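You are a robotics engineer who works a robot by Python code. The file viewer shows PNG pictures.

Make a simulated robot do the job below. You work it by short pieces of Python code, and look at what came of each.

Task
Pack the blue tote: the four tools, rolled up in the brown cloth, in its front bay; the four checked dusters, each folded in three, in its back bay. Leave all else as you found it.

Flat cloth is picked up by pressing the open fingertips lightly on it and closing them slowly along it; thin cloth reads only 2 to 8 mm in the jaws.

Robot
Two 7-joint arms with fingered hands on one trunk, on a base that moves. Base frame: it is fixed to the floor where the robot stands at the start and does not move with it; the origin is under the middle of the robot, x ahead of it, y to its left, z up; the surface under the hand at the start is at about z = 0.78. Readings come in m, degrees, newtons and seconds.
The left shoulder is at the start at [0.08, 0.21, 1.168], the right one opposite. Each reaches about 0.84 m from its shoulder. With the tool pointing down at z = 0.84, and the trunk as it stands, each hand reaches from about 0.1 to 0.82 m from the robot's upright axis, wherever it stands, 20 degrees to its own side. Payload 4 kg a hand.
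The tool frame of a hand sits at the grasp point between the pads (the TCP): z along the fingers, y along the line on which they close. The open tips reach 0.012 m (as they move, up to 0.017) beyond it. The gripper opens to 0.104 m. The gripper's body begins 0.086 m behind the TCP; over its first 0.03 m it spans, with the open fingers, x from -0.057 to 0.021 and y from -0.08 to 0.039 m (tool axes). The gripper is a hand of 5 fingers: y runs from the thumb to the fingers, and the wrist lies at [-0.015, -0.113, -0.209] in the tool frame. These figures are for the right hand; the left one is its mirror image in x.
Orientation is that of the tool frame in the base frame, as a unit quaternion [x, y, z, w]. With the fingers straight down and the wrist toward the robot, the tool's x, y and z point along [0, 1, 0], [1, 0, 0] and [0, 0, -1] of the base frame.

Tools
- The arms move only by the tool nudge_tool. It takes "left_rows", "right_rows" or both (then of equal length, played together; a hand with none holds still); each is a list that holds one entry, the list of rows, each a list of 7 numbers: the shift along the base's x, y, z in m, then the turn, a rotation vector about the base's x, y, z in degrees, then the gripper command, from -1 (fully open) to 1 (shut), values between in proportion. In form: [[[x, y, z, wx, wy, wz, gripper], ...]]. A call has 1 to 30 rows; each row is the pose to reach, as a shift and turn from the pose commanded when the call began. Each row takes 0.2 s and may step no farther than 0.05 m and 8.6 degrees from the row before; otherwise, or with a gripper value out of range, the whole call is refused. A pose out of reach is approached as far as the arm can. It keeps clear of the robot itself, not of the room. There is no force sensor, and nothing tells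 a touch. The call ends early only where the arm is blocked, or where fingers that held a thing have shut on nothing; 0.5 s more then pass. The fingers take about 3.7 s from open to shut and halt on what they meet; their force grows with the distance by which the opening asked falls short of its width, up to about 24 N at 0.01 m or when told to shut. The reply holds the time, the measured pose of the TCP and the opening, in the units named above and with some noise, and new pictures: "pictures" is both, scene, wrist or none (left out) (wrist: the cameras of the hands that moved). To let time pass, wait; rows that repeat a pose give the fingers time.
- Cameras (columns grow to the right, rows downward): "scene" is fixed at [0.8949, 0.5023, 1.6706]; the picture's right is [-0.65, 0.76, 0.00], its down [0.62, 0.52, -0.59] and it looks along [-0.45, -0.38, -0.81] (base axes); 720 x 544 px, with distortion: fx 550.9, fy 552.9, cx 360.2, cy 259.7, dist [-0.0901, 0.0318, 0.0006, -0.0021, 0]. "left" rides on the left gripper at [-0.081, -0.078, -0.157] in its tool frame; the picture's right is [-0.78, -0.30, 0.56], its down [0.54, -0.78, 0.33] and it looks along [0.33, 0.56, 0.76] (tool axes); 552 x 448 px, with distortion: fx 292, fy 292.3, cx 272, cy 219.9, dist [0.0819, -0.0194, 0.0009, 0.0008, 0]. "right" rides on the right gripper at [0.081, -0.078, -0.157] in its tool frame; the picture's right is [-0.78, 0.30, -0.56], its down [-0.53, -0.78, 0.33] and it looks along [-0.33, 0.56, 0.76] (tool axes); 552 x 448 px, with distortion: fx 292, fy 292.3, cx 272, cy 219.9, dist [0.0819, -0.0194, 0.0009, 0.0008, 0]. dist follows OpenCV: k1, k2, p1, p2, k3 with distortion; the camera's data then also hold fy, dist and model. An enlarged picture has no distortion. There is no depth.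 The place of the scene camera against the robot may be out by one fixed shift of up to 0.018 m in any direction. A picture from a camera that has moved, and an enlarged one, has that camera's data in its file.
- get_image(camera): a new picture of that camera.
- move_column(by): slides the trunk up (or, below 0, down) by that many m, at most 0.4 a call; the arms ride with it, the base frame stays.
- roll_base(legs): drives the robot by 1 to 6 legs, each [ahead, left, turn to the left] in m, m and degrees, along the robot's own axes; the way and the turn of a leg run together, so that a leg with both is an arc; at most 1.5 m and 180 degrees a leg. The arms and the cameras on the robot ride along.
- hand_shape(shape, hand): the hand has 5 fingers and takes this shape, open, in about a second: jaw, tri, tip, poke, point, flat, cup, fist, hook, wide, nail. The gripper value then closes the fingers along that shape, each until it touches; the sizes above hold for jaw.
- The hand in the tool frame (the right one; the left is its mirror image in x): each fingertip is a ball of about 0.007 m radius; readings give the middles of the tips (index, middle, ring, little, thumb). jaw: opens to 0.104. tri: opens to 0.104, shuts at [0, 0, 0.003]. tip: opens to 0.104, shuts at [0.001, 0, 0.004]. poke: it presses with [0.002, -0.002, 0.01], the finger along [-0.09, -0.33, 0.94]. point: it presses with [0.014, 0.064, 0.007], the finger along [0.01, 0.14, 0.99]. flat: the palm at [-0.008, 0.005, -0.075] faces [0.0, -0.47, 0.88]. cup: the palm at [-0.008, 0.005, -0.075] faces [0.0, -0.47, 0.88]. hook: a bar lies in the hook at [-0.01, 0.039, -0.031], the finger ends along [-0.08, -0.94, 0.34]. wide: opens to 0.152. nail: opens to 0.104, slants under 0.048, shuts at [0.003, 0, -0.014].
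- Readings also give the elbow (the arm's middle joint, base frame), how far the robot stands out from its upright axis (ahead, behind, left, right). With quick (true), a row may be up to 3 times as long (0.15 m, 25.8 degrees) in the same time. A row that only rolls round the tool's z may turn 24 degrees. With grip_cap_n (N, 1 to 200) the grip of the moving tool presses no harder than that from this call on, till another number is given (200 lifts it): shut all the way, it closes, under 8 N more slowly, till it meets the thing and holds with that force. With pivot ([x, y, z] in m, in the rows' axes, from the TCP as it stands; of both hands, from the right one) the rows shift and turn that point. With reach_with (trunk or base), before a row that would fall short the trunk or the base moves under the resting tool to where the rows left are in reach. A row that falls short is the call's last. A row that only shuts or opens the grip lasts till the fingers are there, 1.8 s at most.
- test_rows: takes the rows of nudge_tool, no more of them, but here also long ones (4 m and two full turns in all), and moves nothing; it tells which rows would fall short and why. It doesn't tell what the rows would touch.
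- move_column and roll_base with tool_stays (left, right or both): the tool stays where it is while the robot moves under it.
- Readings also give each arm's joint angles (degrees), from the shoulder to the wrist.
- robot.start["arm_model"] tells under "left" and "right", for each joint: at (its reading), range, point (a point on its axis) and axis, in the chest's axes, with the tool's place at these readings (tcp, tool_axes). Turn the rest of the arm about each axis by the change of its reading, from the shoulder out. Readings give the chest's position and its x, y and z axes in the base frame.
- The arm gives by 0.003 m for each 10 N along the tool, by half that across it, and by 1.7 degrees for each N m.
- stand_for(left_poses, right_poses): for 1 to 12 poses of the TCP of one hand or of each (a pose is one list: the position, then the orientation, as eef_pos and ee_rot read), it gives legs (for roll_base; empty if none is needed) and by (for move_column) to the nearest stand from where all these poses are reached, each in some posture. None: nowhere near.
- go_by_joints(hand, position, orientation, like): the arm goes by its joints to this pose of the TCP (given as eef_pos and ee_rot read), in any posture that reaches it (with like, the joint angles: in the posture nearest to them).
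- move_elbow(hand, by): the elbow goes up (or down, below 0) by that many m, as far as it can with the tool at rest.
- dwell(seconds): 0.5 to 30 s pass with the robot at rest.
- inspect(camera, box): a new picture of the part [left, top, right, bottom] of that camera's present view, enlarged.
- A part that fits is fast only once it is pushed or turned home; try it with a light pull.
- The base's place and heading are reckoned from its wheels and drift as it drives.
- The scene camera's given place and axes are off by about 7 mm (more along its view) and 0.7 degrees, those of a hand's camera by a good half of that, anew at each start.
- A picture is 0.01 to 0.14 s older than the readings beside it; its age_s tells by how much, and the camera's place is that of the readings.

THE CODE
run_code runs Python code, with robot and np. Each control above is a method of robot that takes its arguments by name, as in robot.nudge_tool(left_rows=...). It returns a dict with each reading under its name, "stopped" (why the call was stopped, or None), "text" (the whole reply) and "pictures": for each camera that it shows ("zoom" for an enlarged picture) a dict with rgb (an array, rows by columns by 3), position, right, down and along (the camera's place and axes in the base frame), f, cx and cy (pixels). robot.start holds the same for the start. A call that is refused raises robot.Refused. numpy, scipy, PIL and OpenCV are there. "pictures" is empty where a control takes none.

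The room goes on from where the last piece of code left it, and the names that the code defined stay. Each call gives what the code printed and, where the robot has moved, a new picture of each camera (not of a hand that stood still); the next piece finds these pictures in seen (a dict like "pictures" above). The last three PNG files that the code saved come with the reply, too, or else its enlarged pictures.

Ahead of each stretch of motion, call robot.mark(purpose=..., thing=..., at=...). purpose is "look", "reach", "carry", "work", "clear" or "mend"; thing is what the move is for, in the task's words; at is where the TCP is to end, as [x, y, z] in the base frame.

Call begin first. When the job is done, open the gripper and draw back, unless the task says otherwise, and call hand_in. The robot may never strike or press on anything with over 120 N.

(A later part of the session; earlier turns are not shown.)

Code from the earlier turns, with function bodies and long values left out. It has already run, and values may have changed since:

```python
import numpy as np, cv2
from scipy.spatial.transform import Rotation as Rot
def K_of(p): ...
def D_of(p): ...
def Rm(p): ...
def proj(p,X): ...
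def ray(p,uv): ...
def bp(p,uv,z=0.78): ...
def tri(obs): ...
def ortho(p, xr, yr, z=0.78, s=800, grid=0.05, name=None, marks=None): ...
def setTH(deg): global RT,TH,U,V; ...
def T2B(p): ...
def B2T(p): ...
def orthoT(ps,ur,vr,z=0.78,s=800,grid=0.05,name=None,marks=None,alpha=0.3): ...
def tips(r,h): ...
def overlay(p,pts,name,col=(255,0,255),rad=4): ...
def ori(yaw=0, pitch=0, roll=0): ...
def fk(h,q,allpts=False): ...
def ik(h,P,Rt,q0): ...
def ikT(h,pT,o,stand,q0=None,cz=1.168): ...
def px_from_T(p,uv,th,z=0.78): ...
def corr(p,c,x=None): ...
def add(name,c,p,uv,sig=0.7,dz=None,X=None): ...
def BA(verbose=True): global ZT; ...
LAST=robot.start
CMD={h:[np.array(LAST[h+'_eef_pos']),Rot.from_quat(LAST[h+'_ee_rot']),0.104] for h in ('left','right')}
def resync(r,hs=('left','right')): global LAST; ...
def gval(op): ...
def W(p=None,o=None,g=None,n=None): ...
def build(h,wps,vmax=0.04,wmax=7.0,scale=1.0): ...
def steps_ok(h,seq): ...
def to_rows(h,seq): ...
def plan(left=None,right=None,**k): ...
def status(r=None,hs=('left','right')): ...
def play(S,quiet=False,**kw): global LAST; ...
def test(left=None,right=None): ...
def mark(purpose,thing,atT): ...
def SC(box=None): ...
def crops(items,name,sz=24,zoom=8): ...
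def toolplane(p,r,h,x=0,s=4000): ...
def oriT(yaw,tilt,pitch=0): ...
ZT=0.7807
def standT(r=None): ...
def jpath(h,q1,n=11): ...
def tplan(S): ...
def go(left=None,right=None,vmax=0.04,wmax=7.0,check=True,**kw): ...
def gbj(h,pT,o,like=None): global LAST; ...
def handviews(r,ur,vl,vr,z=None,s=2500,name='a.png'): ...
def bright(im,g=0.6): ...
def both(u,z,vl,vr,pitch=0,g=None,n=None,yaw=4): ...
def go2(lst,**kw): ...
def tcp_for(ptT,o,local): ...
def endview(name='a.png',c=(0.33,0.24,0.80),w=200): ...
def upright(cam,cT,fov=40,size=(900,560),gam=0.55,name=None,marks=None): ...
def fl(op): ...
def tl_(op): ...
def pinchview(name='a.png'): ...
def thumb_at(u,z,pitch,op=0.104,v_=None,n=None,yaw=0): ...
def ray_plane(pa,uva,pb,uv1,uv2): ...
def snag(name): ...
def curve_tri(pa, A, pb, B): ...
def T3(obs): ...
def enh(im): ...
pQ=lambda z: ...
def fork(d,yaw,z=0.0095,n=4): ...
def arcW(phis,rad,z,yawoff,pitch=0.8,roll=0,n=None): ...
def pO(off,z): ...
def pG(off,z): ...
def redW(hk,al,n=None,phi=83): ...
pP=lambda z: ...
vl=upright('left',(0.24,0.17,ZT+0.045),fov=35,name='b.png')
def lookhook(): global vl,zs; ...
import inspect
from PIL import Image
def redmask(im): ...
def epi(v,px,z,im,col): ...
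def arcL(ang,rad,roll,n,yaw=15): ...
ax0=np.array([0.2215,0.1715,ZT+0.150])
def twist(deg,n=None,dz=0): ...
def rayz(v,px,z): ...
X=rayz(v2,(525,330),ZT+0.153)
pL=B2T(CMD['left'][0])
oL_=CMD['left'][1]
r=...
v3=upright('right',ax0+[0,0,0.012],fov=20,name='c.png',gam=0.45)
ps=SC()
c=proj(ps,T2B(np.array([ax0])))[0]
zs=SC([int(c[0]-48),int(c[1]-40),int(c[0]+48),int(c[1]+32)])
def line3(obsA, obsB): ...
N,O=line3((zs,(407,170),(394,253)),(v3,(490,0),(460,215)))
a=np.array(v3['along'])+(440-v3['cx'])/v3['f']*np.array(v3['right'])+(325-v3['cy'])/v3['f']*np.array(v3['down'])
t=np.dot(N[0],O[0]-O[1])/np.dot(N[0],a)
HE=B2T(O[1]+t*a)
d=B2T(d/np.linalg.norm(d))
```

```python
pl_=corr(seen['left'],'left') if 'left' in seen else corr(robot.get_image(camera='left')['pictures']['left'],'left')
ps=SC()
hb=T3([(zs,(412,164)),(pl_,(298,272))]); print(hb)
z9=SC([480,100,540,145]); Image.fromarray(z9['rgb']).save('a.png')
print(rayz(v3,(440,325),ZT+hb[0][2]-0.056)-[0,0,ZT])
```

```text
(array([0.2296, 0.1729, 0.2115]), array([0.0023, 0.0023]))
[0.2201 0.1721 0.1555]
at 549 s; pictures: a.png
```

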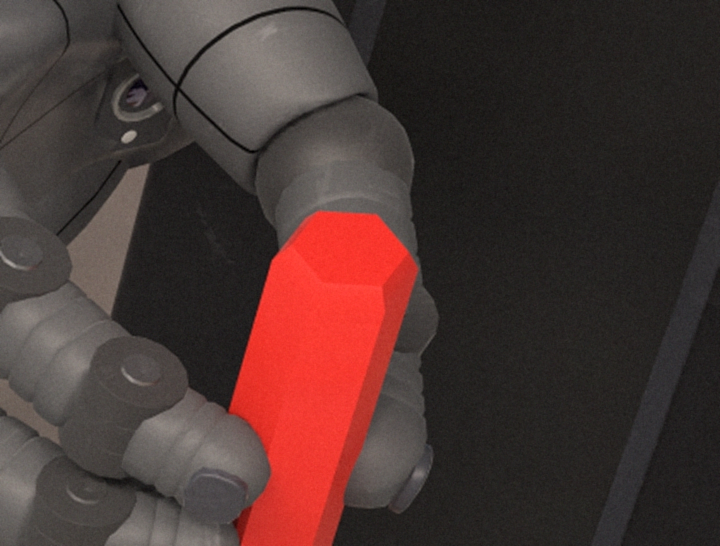

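```python
HE=np.array([0.222,0.174,ZT+0.154]); bdir=np.array([0.45,0.89,0])
L=[arcL(145,0.054,-92,2,10),arcL(115,0.057,-90,2,4),arcL(85,0.06,-86,2,-3),arcL(70,0.064,-84,2,-8),arcL(95,0.072,-86,2,-10),arcL(112,0.082,-88,3,-10)]
mark('mend','brown cloth caught on the red tool',L[-1]['p'])
r=go(left=L); status(r)
v3=upright('right',HE+[0.005,0.012,0.005],fov=26,name='c.png',gam=0.45)
lookhook()
```

```text
left T [0.2559 0.2416 0.9652] err mm [-0.3 -0.  -0.2] deg 0.5 op 0.0033 q [-74. -35.  65.  94. 127. -56. -13.] elb [-0.11  0.52  1.  ] tipz [0.1932 0.1737 0.1584 0.1424 0.1844]
left T [0.2559 0.2416 0.9652] err mm [-0.3 -0.  -0.2] deg 0.5 op 0.0033 q [-74. -35.  65.  94. 127. -56. -13.] elb [-0.11  0.52  1.  ] tipz [0.1932 0.1737 0.1584 0.1424 0.1844]
right T [0.2376 0.1686 1.0583] err mm [ 0.7 -0.1  0.5] deg 0.4 op 0.0133 q [  58.   25. -142.  123.  110.   81.  -17.] elb [ 0.02 -0.2   0.97] tipz [0.284  0.2673 0.2502 0.236  0.2787]
hook nominal [0.2329 0.1593 0.154 ]
at 556 s; pictures: scene, right, left, c.png, b.png, a.png
```

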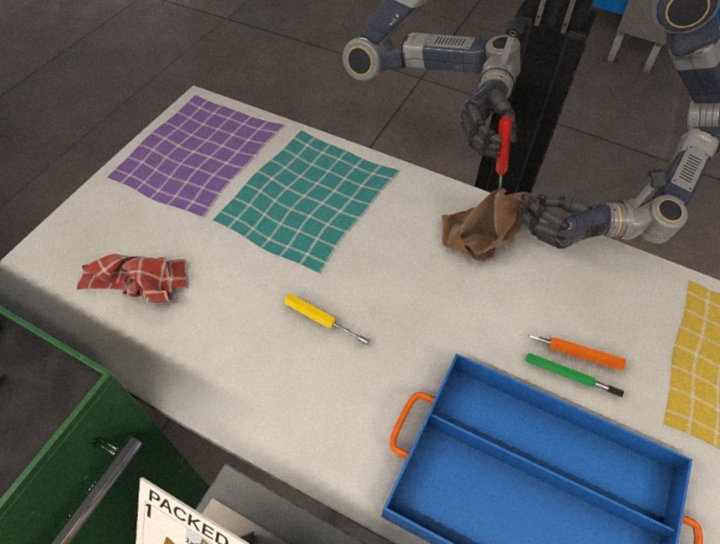

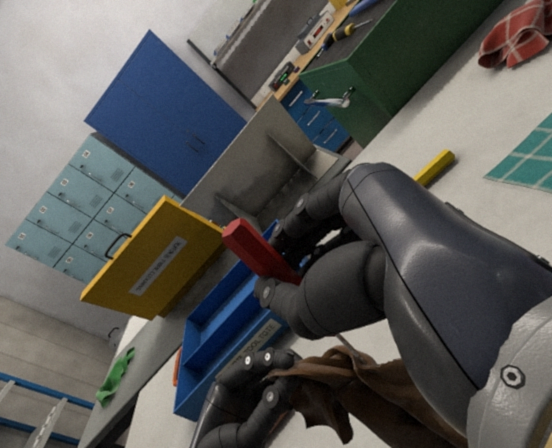

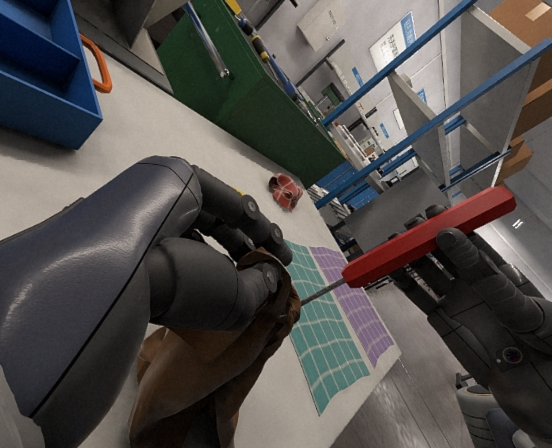

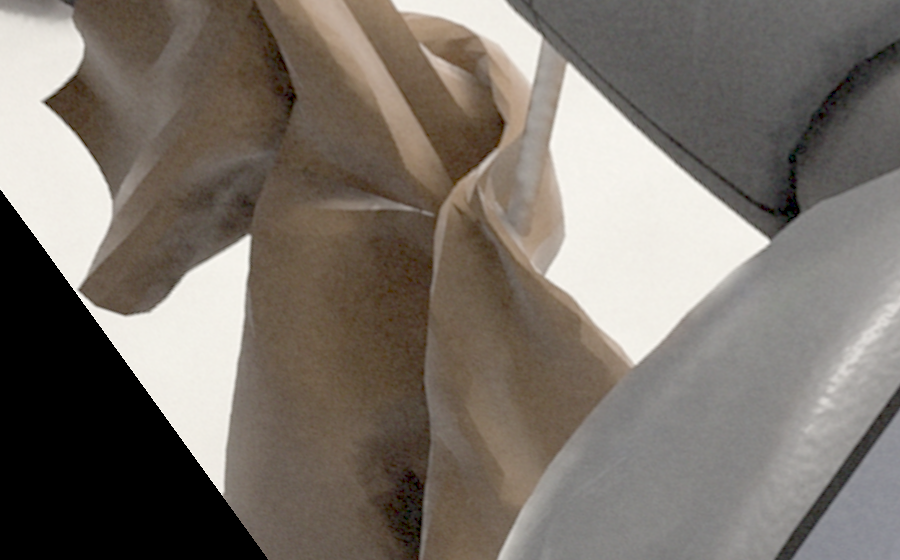

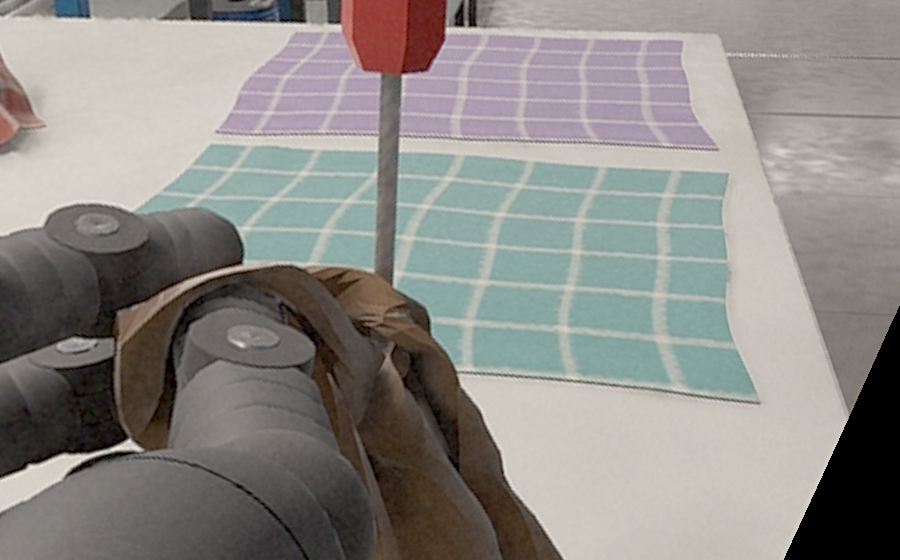

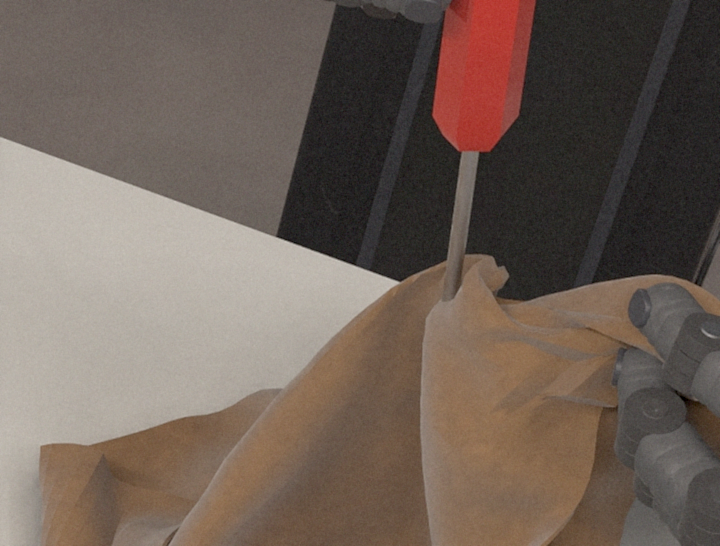

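```python
print(T3([(zs,(448,300)),(vl,(384,295))]))
pR1=B2T(CMD['right'][0]); oR1=CMD['right'][1]
HE=np.array([0.233,0.180,ZT+0.184]); bdir=np.array([0.3,0.95,0])
L=[arcL(70,0.06,-84,3,-2),arcL(35,0.058,-80,2,6),W((0.232,0.174,ZT+0.120),ori(12,0,-75),0.0,3),W((0.233,0.170,ZT+0.108),ori(12,0,-75),0.0,3)]
R=[W(pR1+[0,0,0.03],oR1,0.0,3),W(pR1+[0,0,0.03],oR1,0.0,8)]
mark('mend','brown cloth caught on the red tool',L[-1]['p'])
r=go(left=L,right=R); status(r)
lookhook()
```

```text
(array([0.2452, 0.186 , 0.1601]), array([0.0033, 0.0033]))
left T [0.2334 0.1698 0.8941] err mm [ 0.4 -0.2  5.4] deg 0.5 op 0.0015 q [-43. -34.  19. 106. 118. -17. -30.] elb [-0.19  0.47  1.  ] tipz [0.1168 0.1    0.0866 0.0759 0.1106]
right T [0.2375 0.1673 1.0861] err mm [ 0.6 -1.4 -1.7] deg 0.4 op 0.0133 q [  49.   25. -133.  128.  114.   85.  -23.] elb [ 0.03 -0.19  0.97] tipz [0.311  0.2942 0.2779 0.2639 0.3027]
left T [0.2334 0.1698 0.8941] err mm [ 0.4 -0.2  5.4] deg 0.5 op 0.0015 q [-43. -34.  19. 106. 118. -17. -30.] elb [-0.19  0.47  1.  ] tipz [0.1168 0.1    0.0866 0.0759 0.1106]
right T [0.2375 0.1673 1.0861] err mm [ 0.6 -1.4 -1.7] deg 0.4 op 0.0133 q [  49.   25. -133.  128.  114.   85.  -23.] elb [ 0.03 -0.19  0.97] tipz [0.311  0.2942 0.2779 0.2639 0.3027]
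hook nominal [0.2328 0.157  0.1819]
at 561 s; pictures: scene, right, left, b.png, a.png
```

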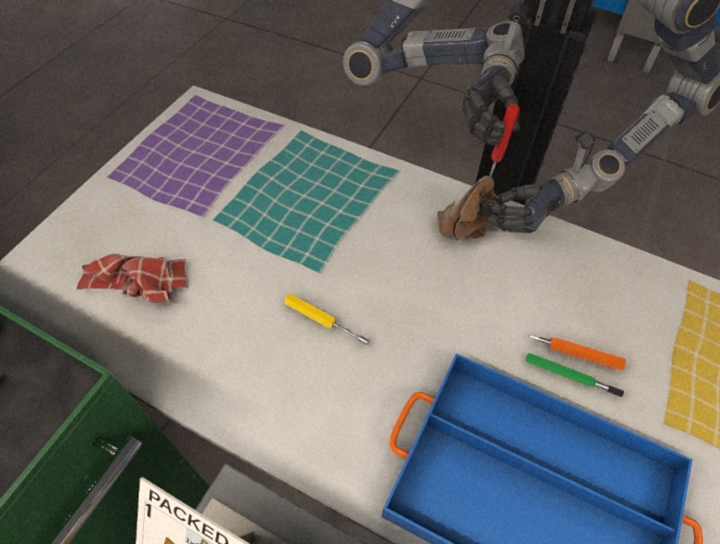

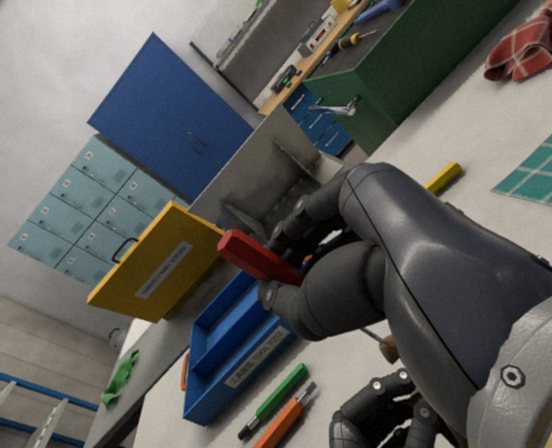

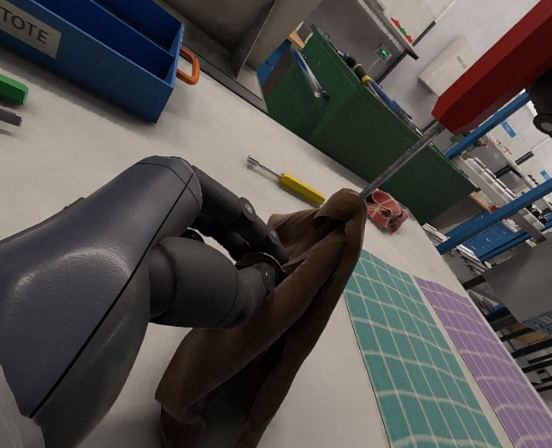

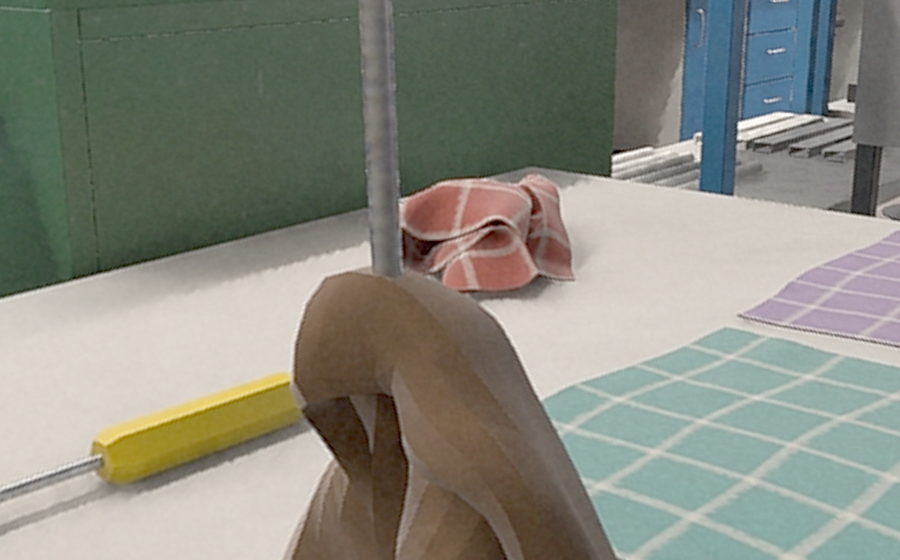

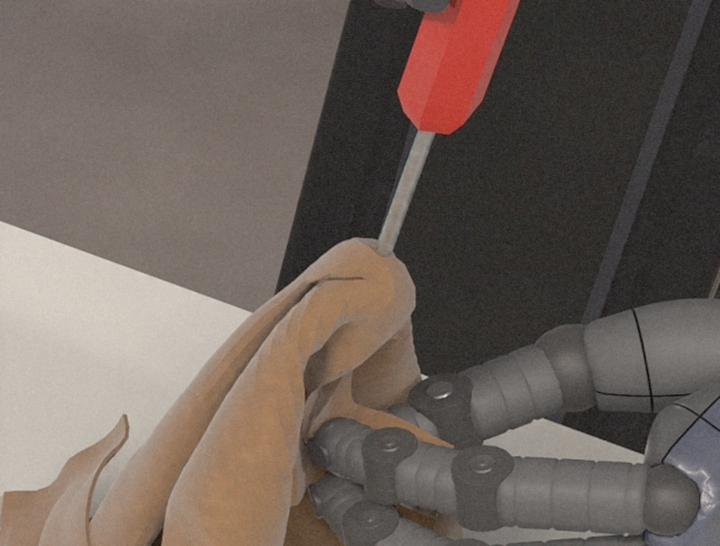

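```python
r=go(right=[W(pR1+[0,0,0.046],oR1,0.0,5)]); status(r)
lookhook()
```

```text
right T [0.238  0.1677 1.103 ] err mm [ 1.1 -1.  -0.8] deg 0.3 op 0.0129 q [  48.   23. -130.  130.  114.   84.  -28.] elb [ 0.03 -0.18  0.97] tipz [0.3297 0.3116 0.2943 0.2808 0.3237]
left T [0.2332 0.1697 0.8922] err mm [ 0.2 -0.3  3.5] deg 0.2 op 0.0007 q [-43. -34.  19. 105. 118. -16. -30.] elb [-0.19  0.47  1.  ] tipz [0.1162 0.0981 0.0853 0.0741 0.1091]
right T [0.238  0.1677 1.103 ] err mm [ 1.1 -1.  -0.8] deg 0.3 op 0.0129 q [  48.   23. -130.  130.  114.   84.  -28.] elb [ 0.03 -0.18  0.97] tipz [0.3297 0.3116 0.2943 0.2808 0.3237]
hook nominal [0.2335 0.1573 0.1988]
at 568 s; pictures: scene, right, left, b.png, a.png
```

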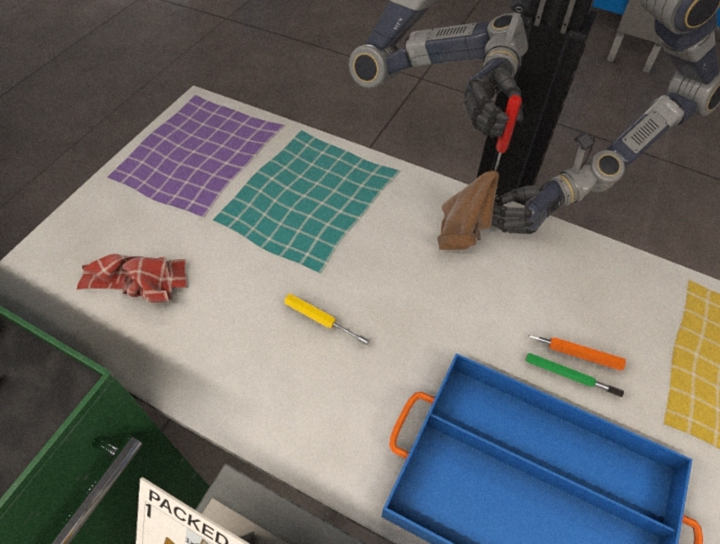

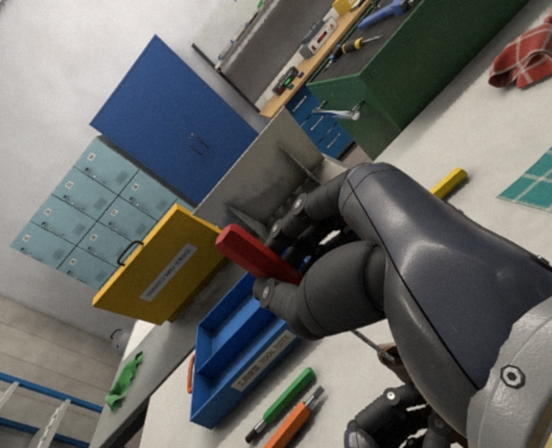

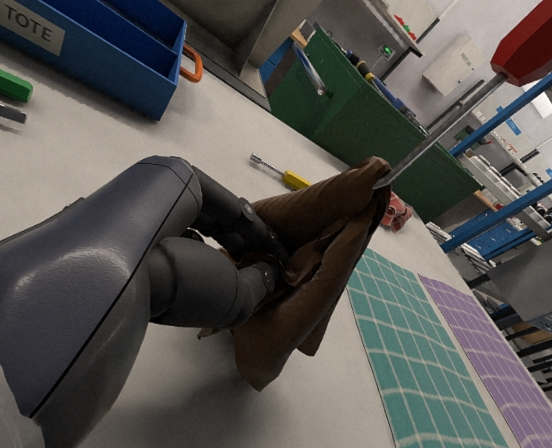

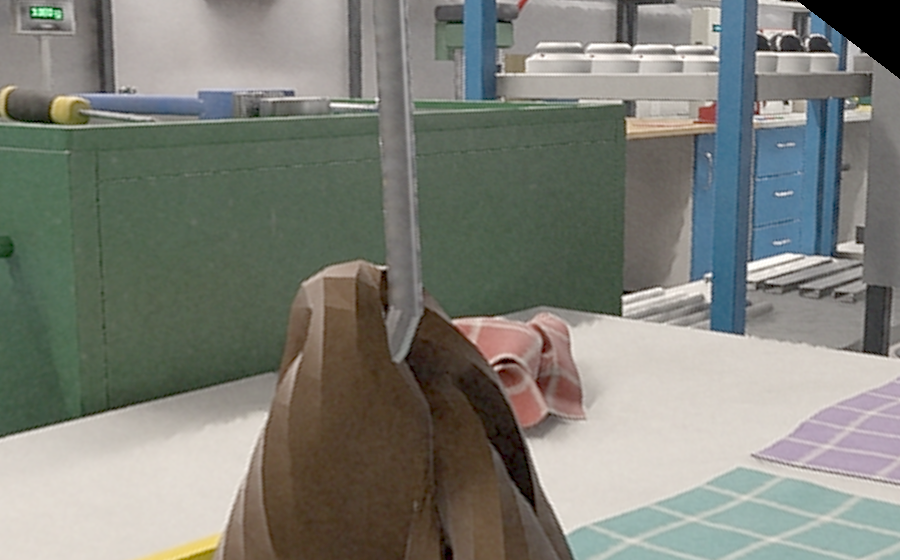

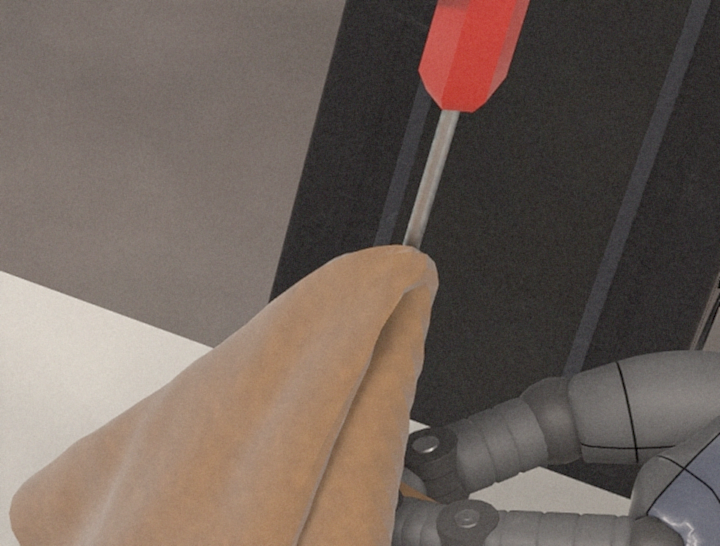

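```python
e=T3([(zs,(411,246)),(vl,(403,300))]); print(e)
hk2=e[0]+[0,0,ZT]
v1=upright('left',hk2-[0,0,0.004],fov=18,name='b.png',gam=0.45)
v2=upright('right',hk2-[0,0,0.004],fov=12,name='c.png',gam=0.5)
print(B2T(np.array(v1['position'])),B2T(np.array(v2['position'])))
```

```text
(array([0.231 , 0.1693, 0.198 ]), array([0.0002, 0.0002]))
[0.1314 0.2763 1.0063] [0.0719 0.1137 1.1974]
at 573 s; pictures: b.png, c.png
```

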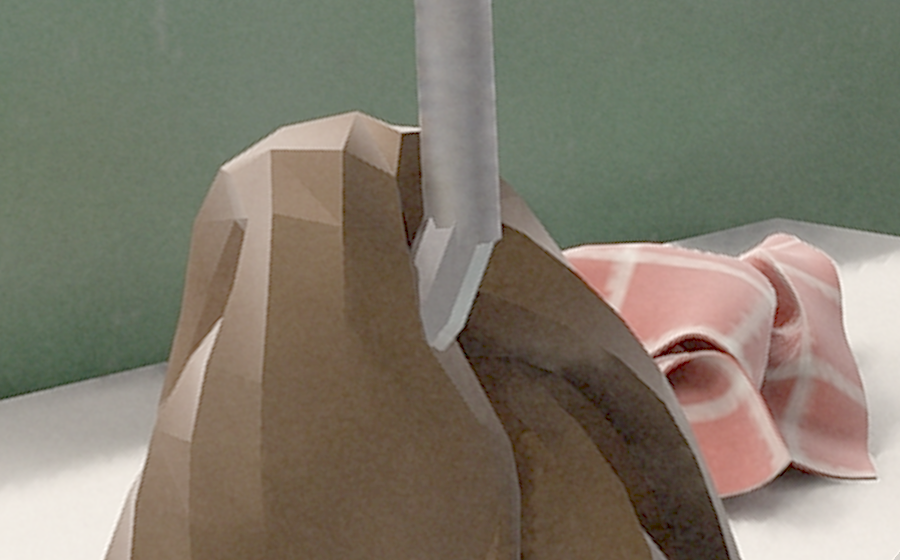

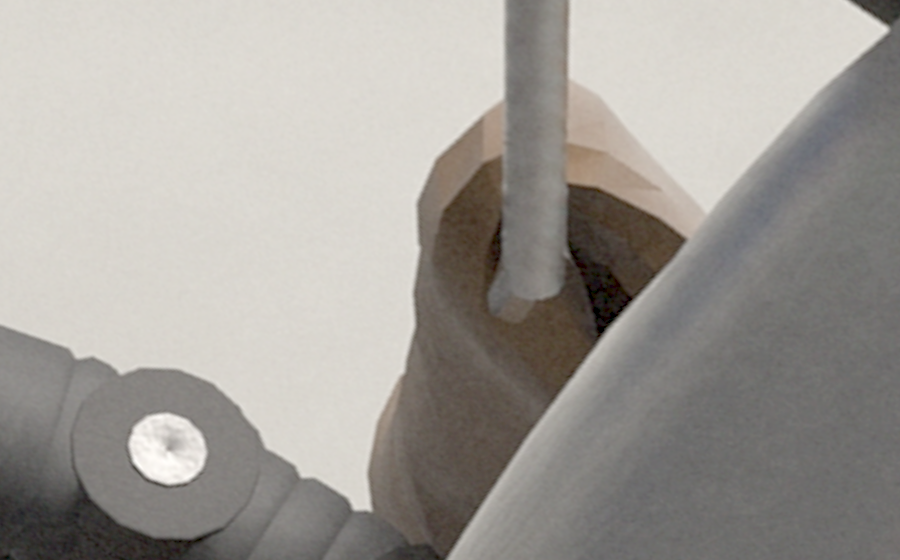

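```python
HE=np.array([0.231,0.171,ZT+0.194]); bdir=np.array([0.15,0.99,0])
L=[arcL(30,0.083,-76,3,8),arcL(65,0.084,-80,3,4),arcL(100,0.085,-86,3,0),arcL(130,0.087,-92,3,-3),arcL(135,0.10,-94,3,-4)]
mark('mend','brown cloth caught on the red tool',L[-1]['p'])
r=go(left=L); status(r)
v2=upright('right',HE+[0.0,0.015,0.005],fov=26,name='c.png',gam=0.45)
lookhook()
```

```text
left T [0.2417 0.2413 1.0452] err mm [ 0.1  0.3 -0.2] deg 0.1 op 0.0007 q [-64. -40.  59. 110. 130. -47.  -5.] elb [-0.15  0.52  1.01] tipz [0.2705 0.2523 0.2375 0.222  0.2616]
left T [0.2417 0.2413 1.0452] err mm [ 0.1  0.3 -0.2] deg 0.1 op 0.0007 q [-64. -40.  59. 110. 130. -47.  -5.] elb [-0.15  0.52  1.01] tipz [0.2705 0.2523 0.2375 0.222  0.2616]
right T [0.238  0.1684 1.1039] err mm [ 1.  -0.3  0.1] deg 0.4 op 0.0129 q [  48.   22. -130.  130.  114.   84.  -28.] elb [ 0.03 -0.17  0.96] tipz [0.3298 0.3124 0.2961 0.2816 0.3258]
hook nominal [0.2331 0.1586 0.1997]
at 581 s; pictures: scene, left, c.png, b.png, a.png
```

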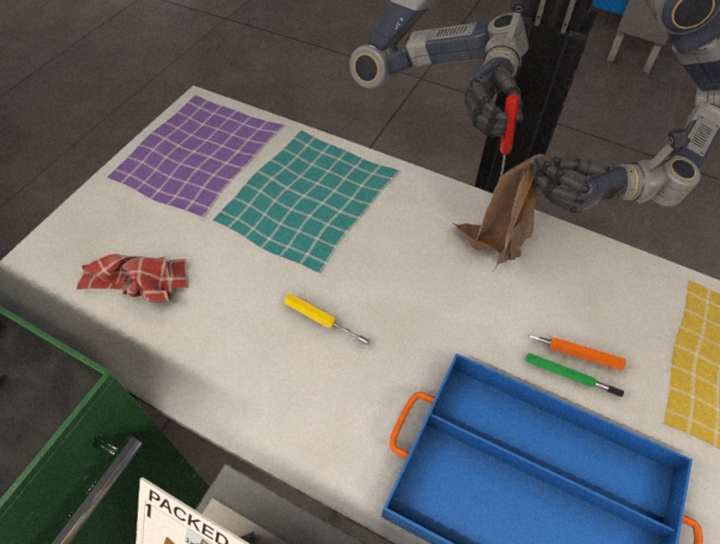

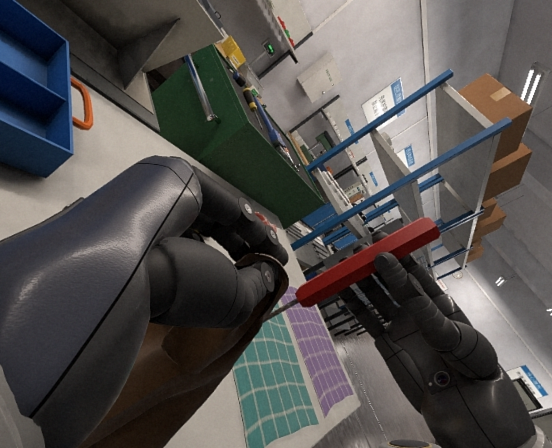

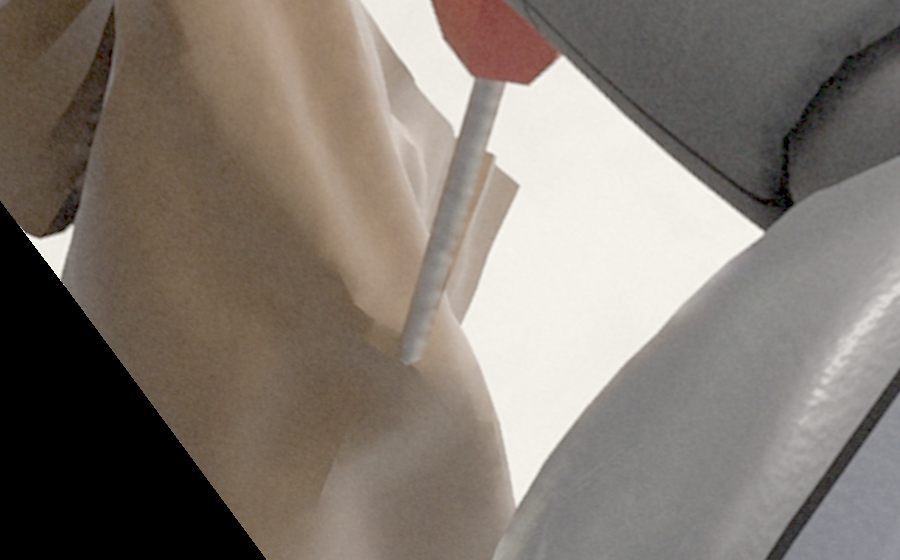

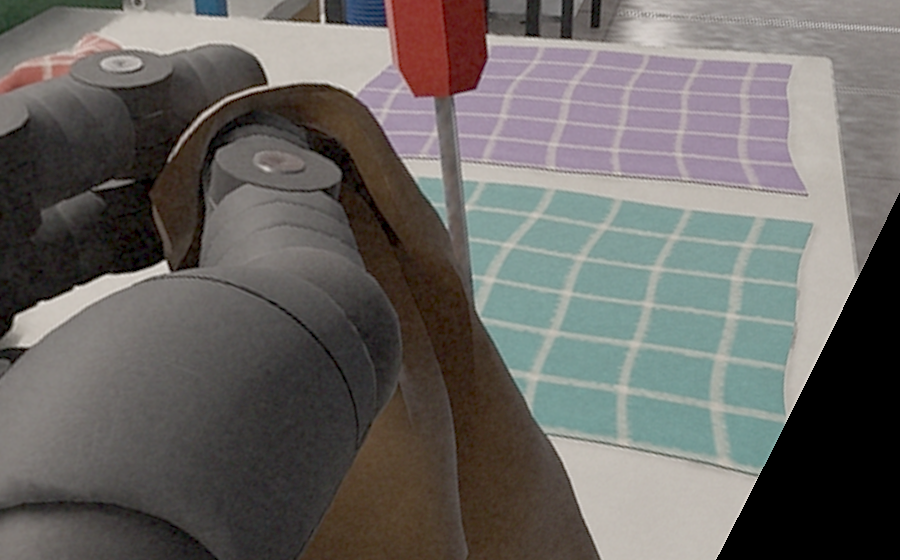

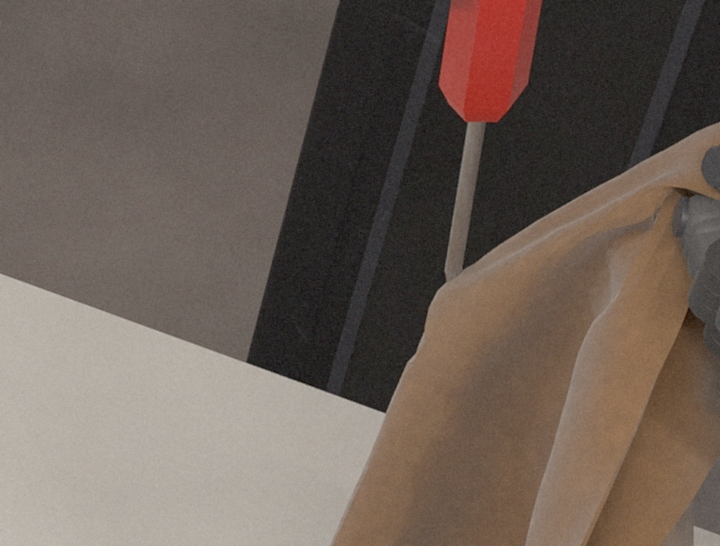

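```python
zs=SC([430,120,590,280]); Image.fromarray(bright(zs['rgb'],0.7)).save('a.png')
vl=upright('left',np.array([0.23,0.17,ZT+0.09]),fov=70,name='b.png',size=(800,700))
vr=upright('right',np.array([0.24,0.2,ZT+0.1]),fov=60,name='c.png',size=(800,700))
```

```text
at 583 s; pictures: a.png, b.png, c.png
```

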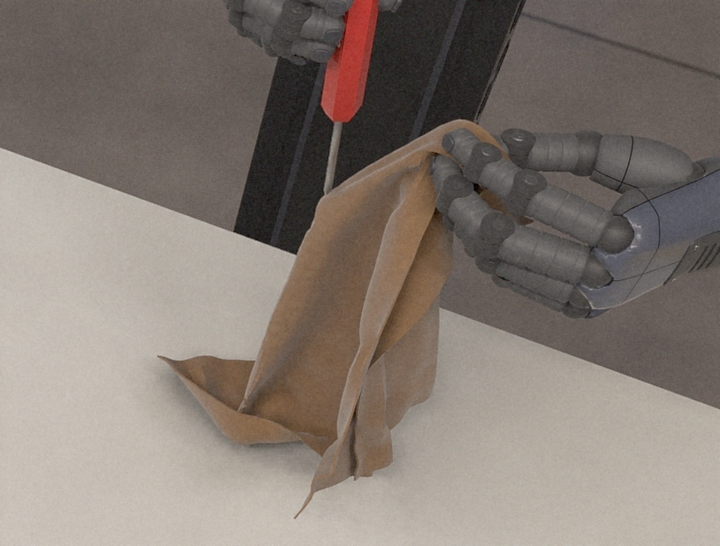

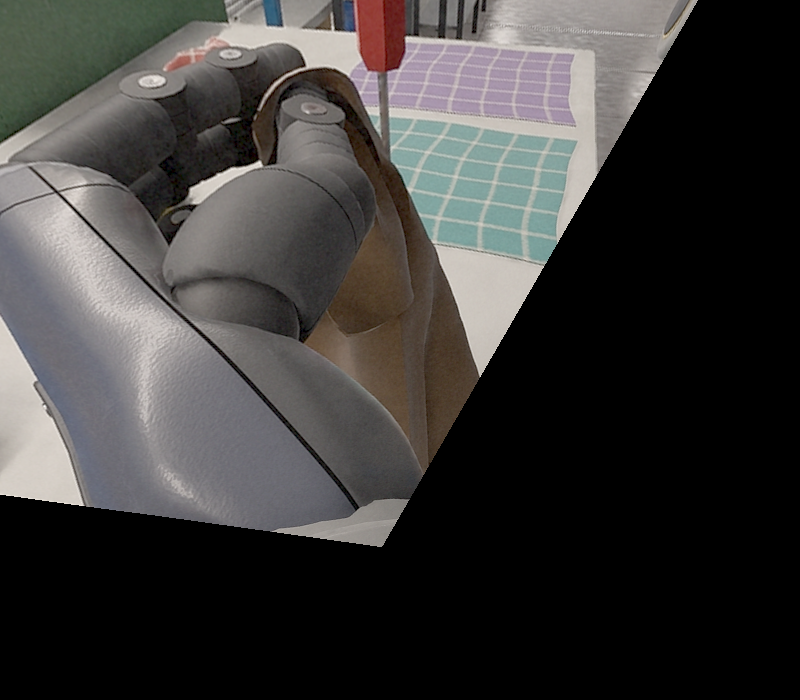

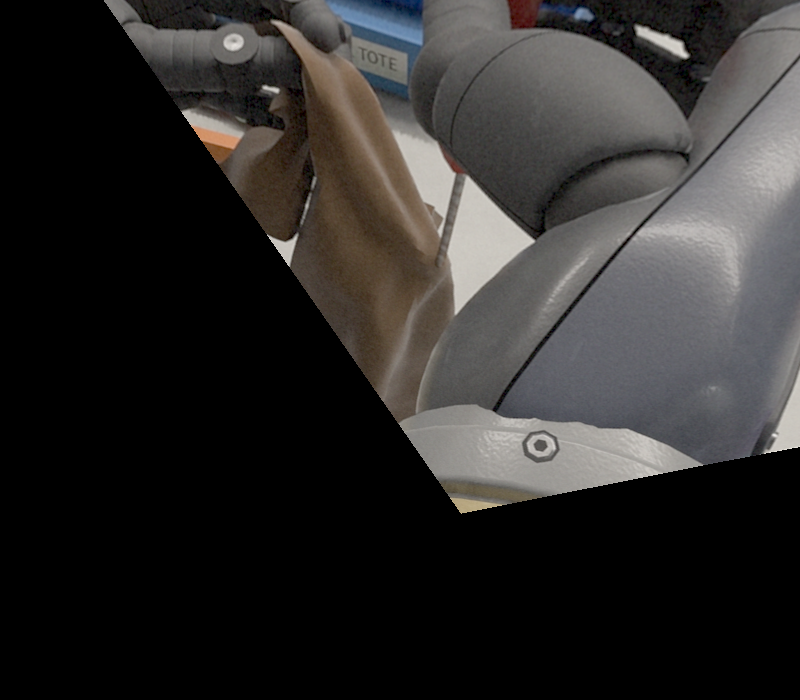

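```python
L=[W((0.238,0.232,ZT+0.235),ori(0,0,-90),0.0007,2),W((0.238,0.236,ZT+0.225),ori(0,0,-88),0.035,4),W((0.232,0.285,ZT+0.20),ori(2,0,-84),0.05,2),W((0.225,0.31,ZT+0.12),ori(5,0,-75),0.05,4)]
mark('mend','near left corner of the brown cloth',L[-1]['p'])
r=go(left=L); status(r,['left'])
zs=SC([430,120,590,280]); Image.fromarray(bright(zs['rgb'],0.7)).save('a.png')
vl=upright('left',np.array([0.23,0.19,ZT+0.10]),fov=60,name='b.png',size=(800,700))
vr=upright('right',np.array([0.24,0.2,ZT+0.1]),fov=50,name='c.png',size=(800,700))
```

```text
left T [0.2249 0.3102 0.9008] err mm [-0.1  0.2  0.1] deg 0.4 op 0.0485 q [-51. -43.  49.  98. 125. -48. -25.] elb [-0.2   0.5   1.03] tipz [0.1253 0.1082 0.0937 0.0814 0.1197]
left T [0.2249 0.3102 0.9008] err mm [-0.1  0.2  0.1] deg 0.4 op 0.0485 q [-51. -43.  49.  98. 125. -48. -25.] elb [-0.2   0.5   1.03] tipz [0.1253 0.1082 0.0937 0.0814 0.1197]
at 586 s; pictures: scene, left, a.png, b.png, c.png
```

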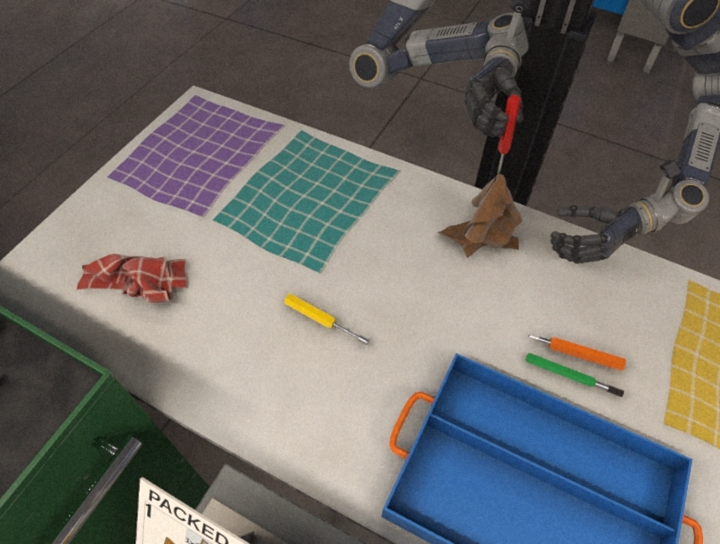

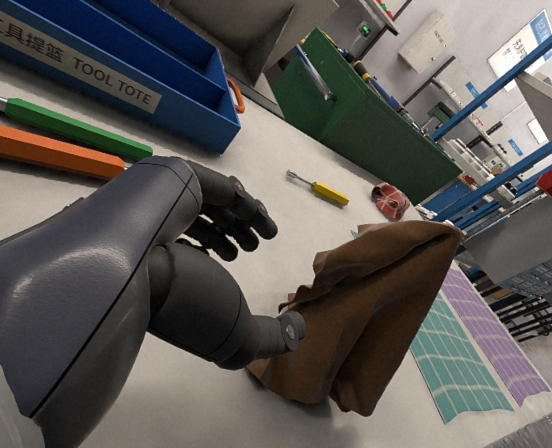

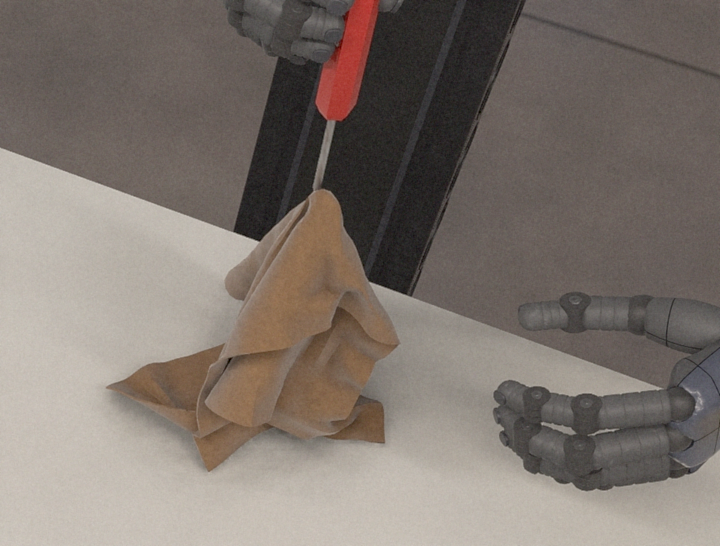

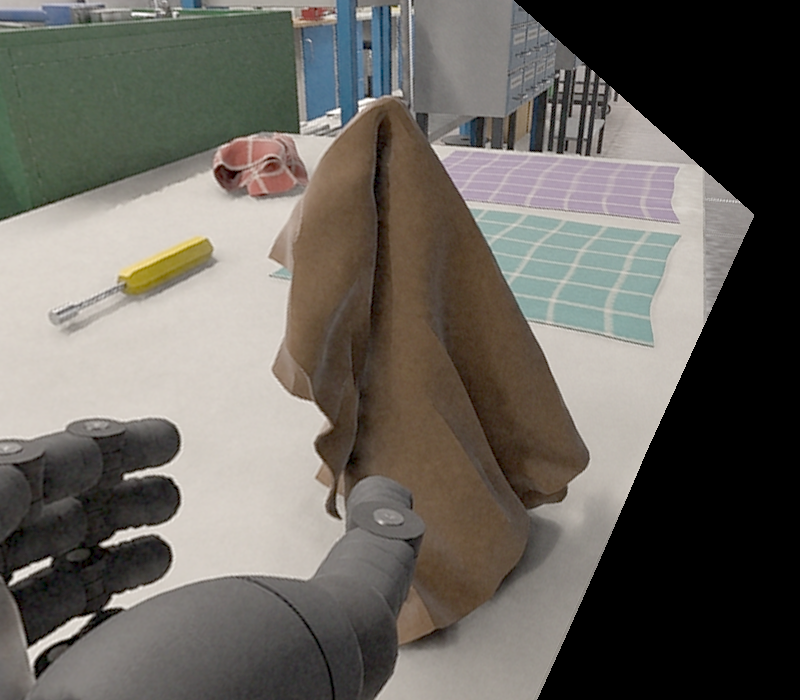

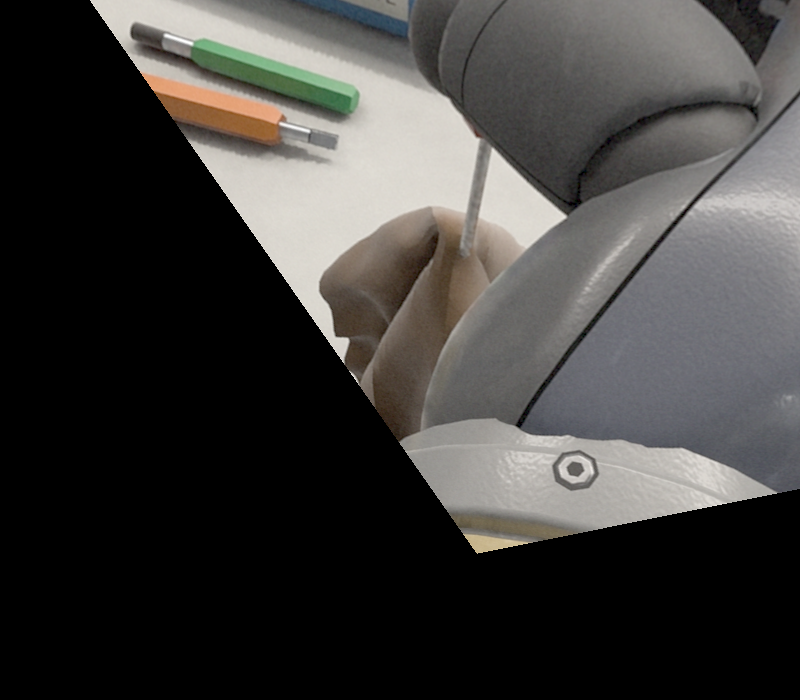

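```python
zs=SC([450,165,545,260]); im=bright(zs['rgb'],0.65).copy()
vl=upright('left',np.array([0.26,0.21,ZT+0.11]),fov=42,name='b.png',size=(700,800),gam=0.45)
Image.fromarray(im).save('a.png')
```

```text
at 586 s; pictures: b.png, a.png
```

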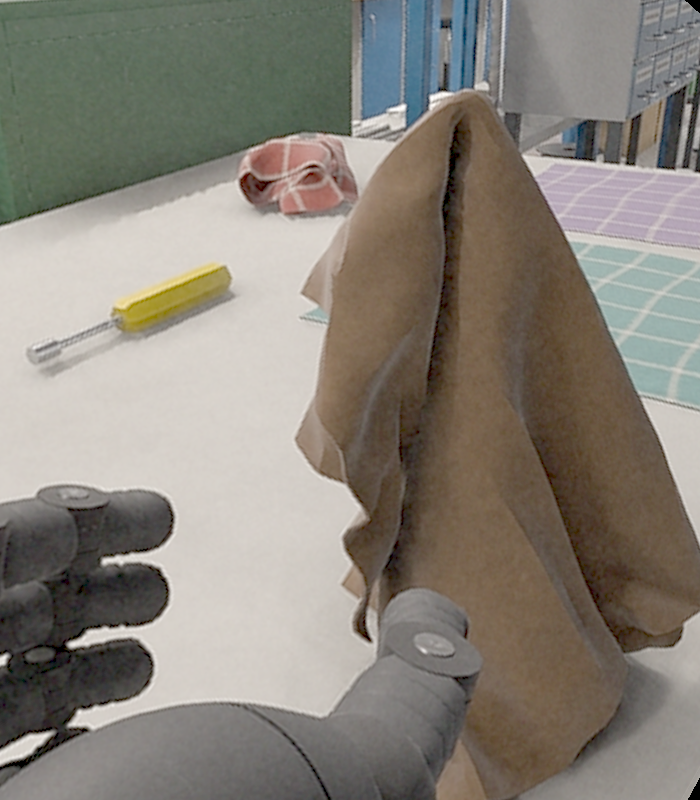

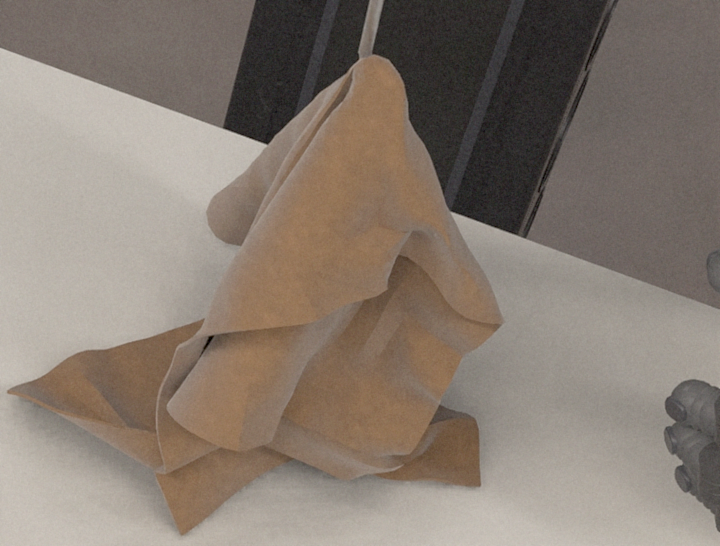

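```python
top=T3([(zs,(372,56)),(vl,(470,92))]); print('top',top)
for a_ in [(503,322),(410,232),(388,288),(212,335),(465,350),(400,462)]:
    for b_ in [(296,438),(302,292),(333,305),(345,480),(345,540),(368,640),(343,585)]:
        X,res=T3([(zs,a_),(vl,b_)])
        if res[0]<0.0025: print(a_,b_,X,res,'dist',np.linalg.norm(X-top[0]).round(3))
for a_ in [(10,392),(183,533),(480,486)]: print(a_,rayz(zs,a_,ZT+0.004).round(3))
```

```text
top (array([0.2376, 0.1802, 0.1992]), array([0.001, 0.001]))
(503, 322) (345, 480) [0.2392 0.2471 0.1087] [0.0017 0.0017] dist 0.113
(388, 288) (302, 292) [0.2747 0.2113 0.1435] [0.001 0.001] dist 0.074
(388, 288) (333, 305) [0.2674 0.2093 0.1385] [0.0014 0.0014] dist 0.074
(212, 335) (302, 292) [0.3031 0.1662 0.1244] [0.0013 0.0013] dist 0.1
(212, 335) (333, 305) [0.2946 0.1633 0.1182] [0.0016 0.0016] dist 0.1
(465, 350) (296, 438) [0.2594 0.2397 0.1122] [0.0014 0.0014] dist 0.108
(465, 350) (345, 480) [0.2465 0.2378 0.0999] [0.0005 0.0005] dist 0.115
(400, 462) (368, 640) [0.2448 0.2291 0.0343] [0.0023 0.0023] dist 0.172
(10, 392) [0.258 0.092 0.785]
(183, 533) [0.288 0.171 0.785]
(480, 486) [0.218 0.258 0.785]
at 586 s; pictures: none, as the robot has not moved
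```

```python
z2=SC([495,195,535,235]); Image.fromarray(bright(z2['rgb'],0.6)).save('a.png')
v2=upright('left',np.array([0.25,0.24,ZT+0.11]),fov=22,name='b.png',size=(700,700),gam=0.4)
v3=upright('right',np.array([0.25,0.235,ZT+0.12]),fov=20,name='c.png',size=(700,700),gam=0.5)
print(T3([(zs,(503,322)),(vl,(296,438))]),T3([(zs,(503,322)),(vr,(320,288))]),T3([(zs,(503,322)),(vr,(337,335))]))
```

```text
(array([0.2516, 0.2488, 0.1202]), array([0.0034, 0.0034])) (array([0.244 , 0.2436, 0.1142]), array([0.0027, 0.0027])) (array([0.2331, 0.2371, 0.0996]), array([0.009, 0.009]))
at 586 s; pictures: a.png, b.png, c.png
```

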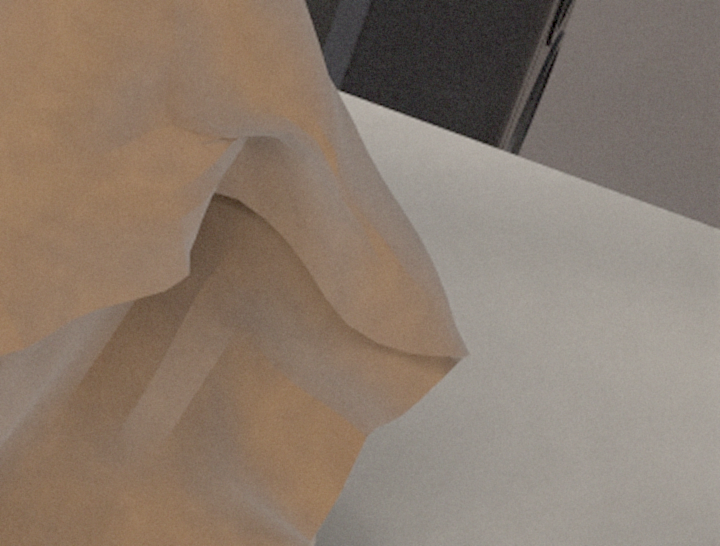

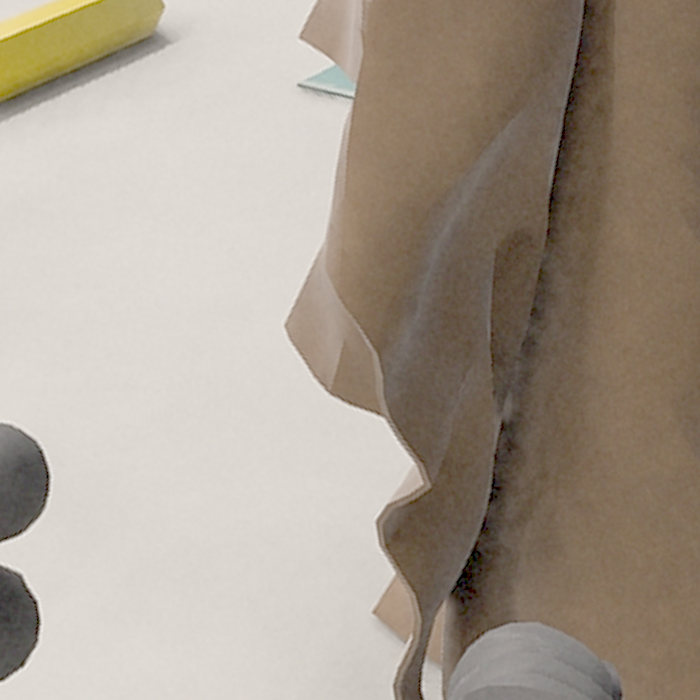

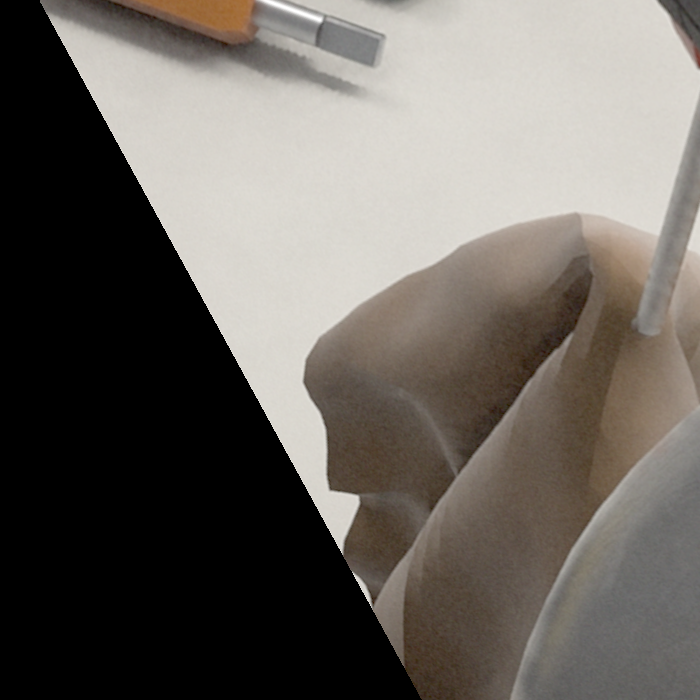

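```python
pR0=B2T(CMD['right'][0]); oR0=CMD['right'][1]
def yawR(deg,p,n=None): return W(p,Rot.from_euler('z',deg,degrees=True)*oR0,0.0,n)
R=[yawR(35,(0.265,0.15,1.15),6),yawR(80,(0.30,0.13,1.175),8)]
L=[W((0.26,0.31,ZT+0.16),ori(5,0,-78),0.05,6),W((0.29,0.30,ZT+0.19),ori(5,0,-80),0.05,8)]
S=plan(L,R); print(tplan(S))
rows=None
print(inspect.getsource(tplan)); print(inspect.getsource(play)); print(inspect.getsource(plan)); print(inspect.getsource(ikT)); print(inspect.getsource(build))
```

```text
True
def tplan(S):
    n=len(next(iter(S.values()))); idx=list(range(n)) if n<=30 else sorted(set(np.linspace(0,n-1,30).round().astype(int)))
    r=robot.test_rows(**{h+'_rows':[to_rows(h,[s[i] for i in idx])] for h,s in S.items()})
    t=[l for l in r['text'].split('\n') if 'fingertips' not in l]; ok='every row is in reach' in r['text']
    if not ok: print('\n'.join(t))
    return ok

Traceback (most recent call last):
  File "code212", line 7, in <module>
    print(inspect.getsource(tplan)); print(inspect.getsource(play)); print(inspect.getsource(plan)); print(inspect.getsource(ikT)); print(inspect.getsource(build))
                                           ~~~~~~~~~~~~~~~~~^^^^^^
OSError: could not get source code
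at 586 s; pictures: scene
```

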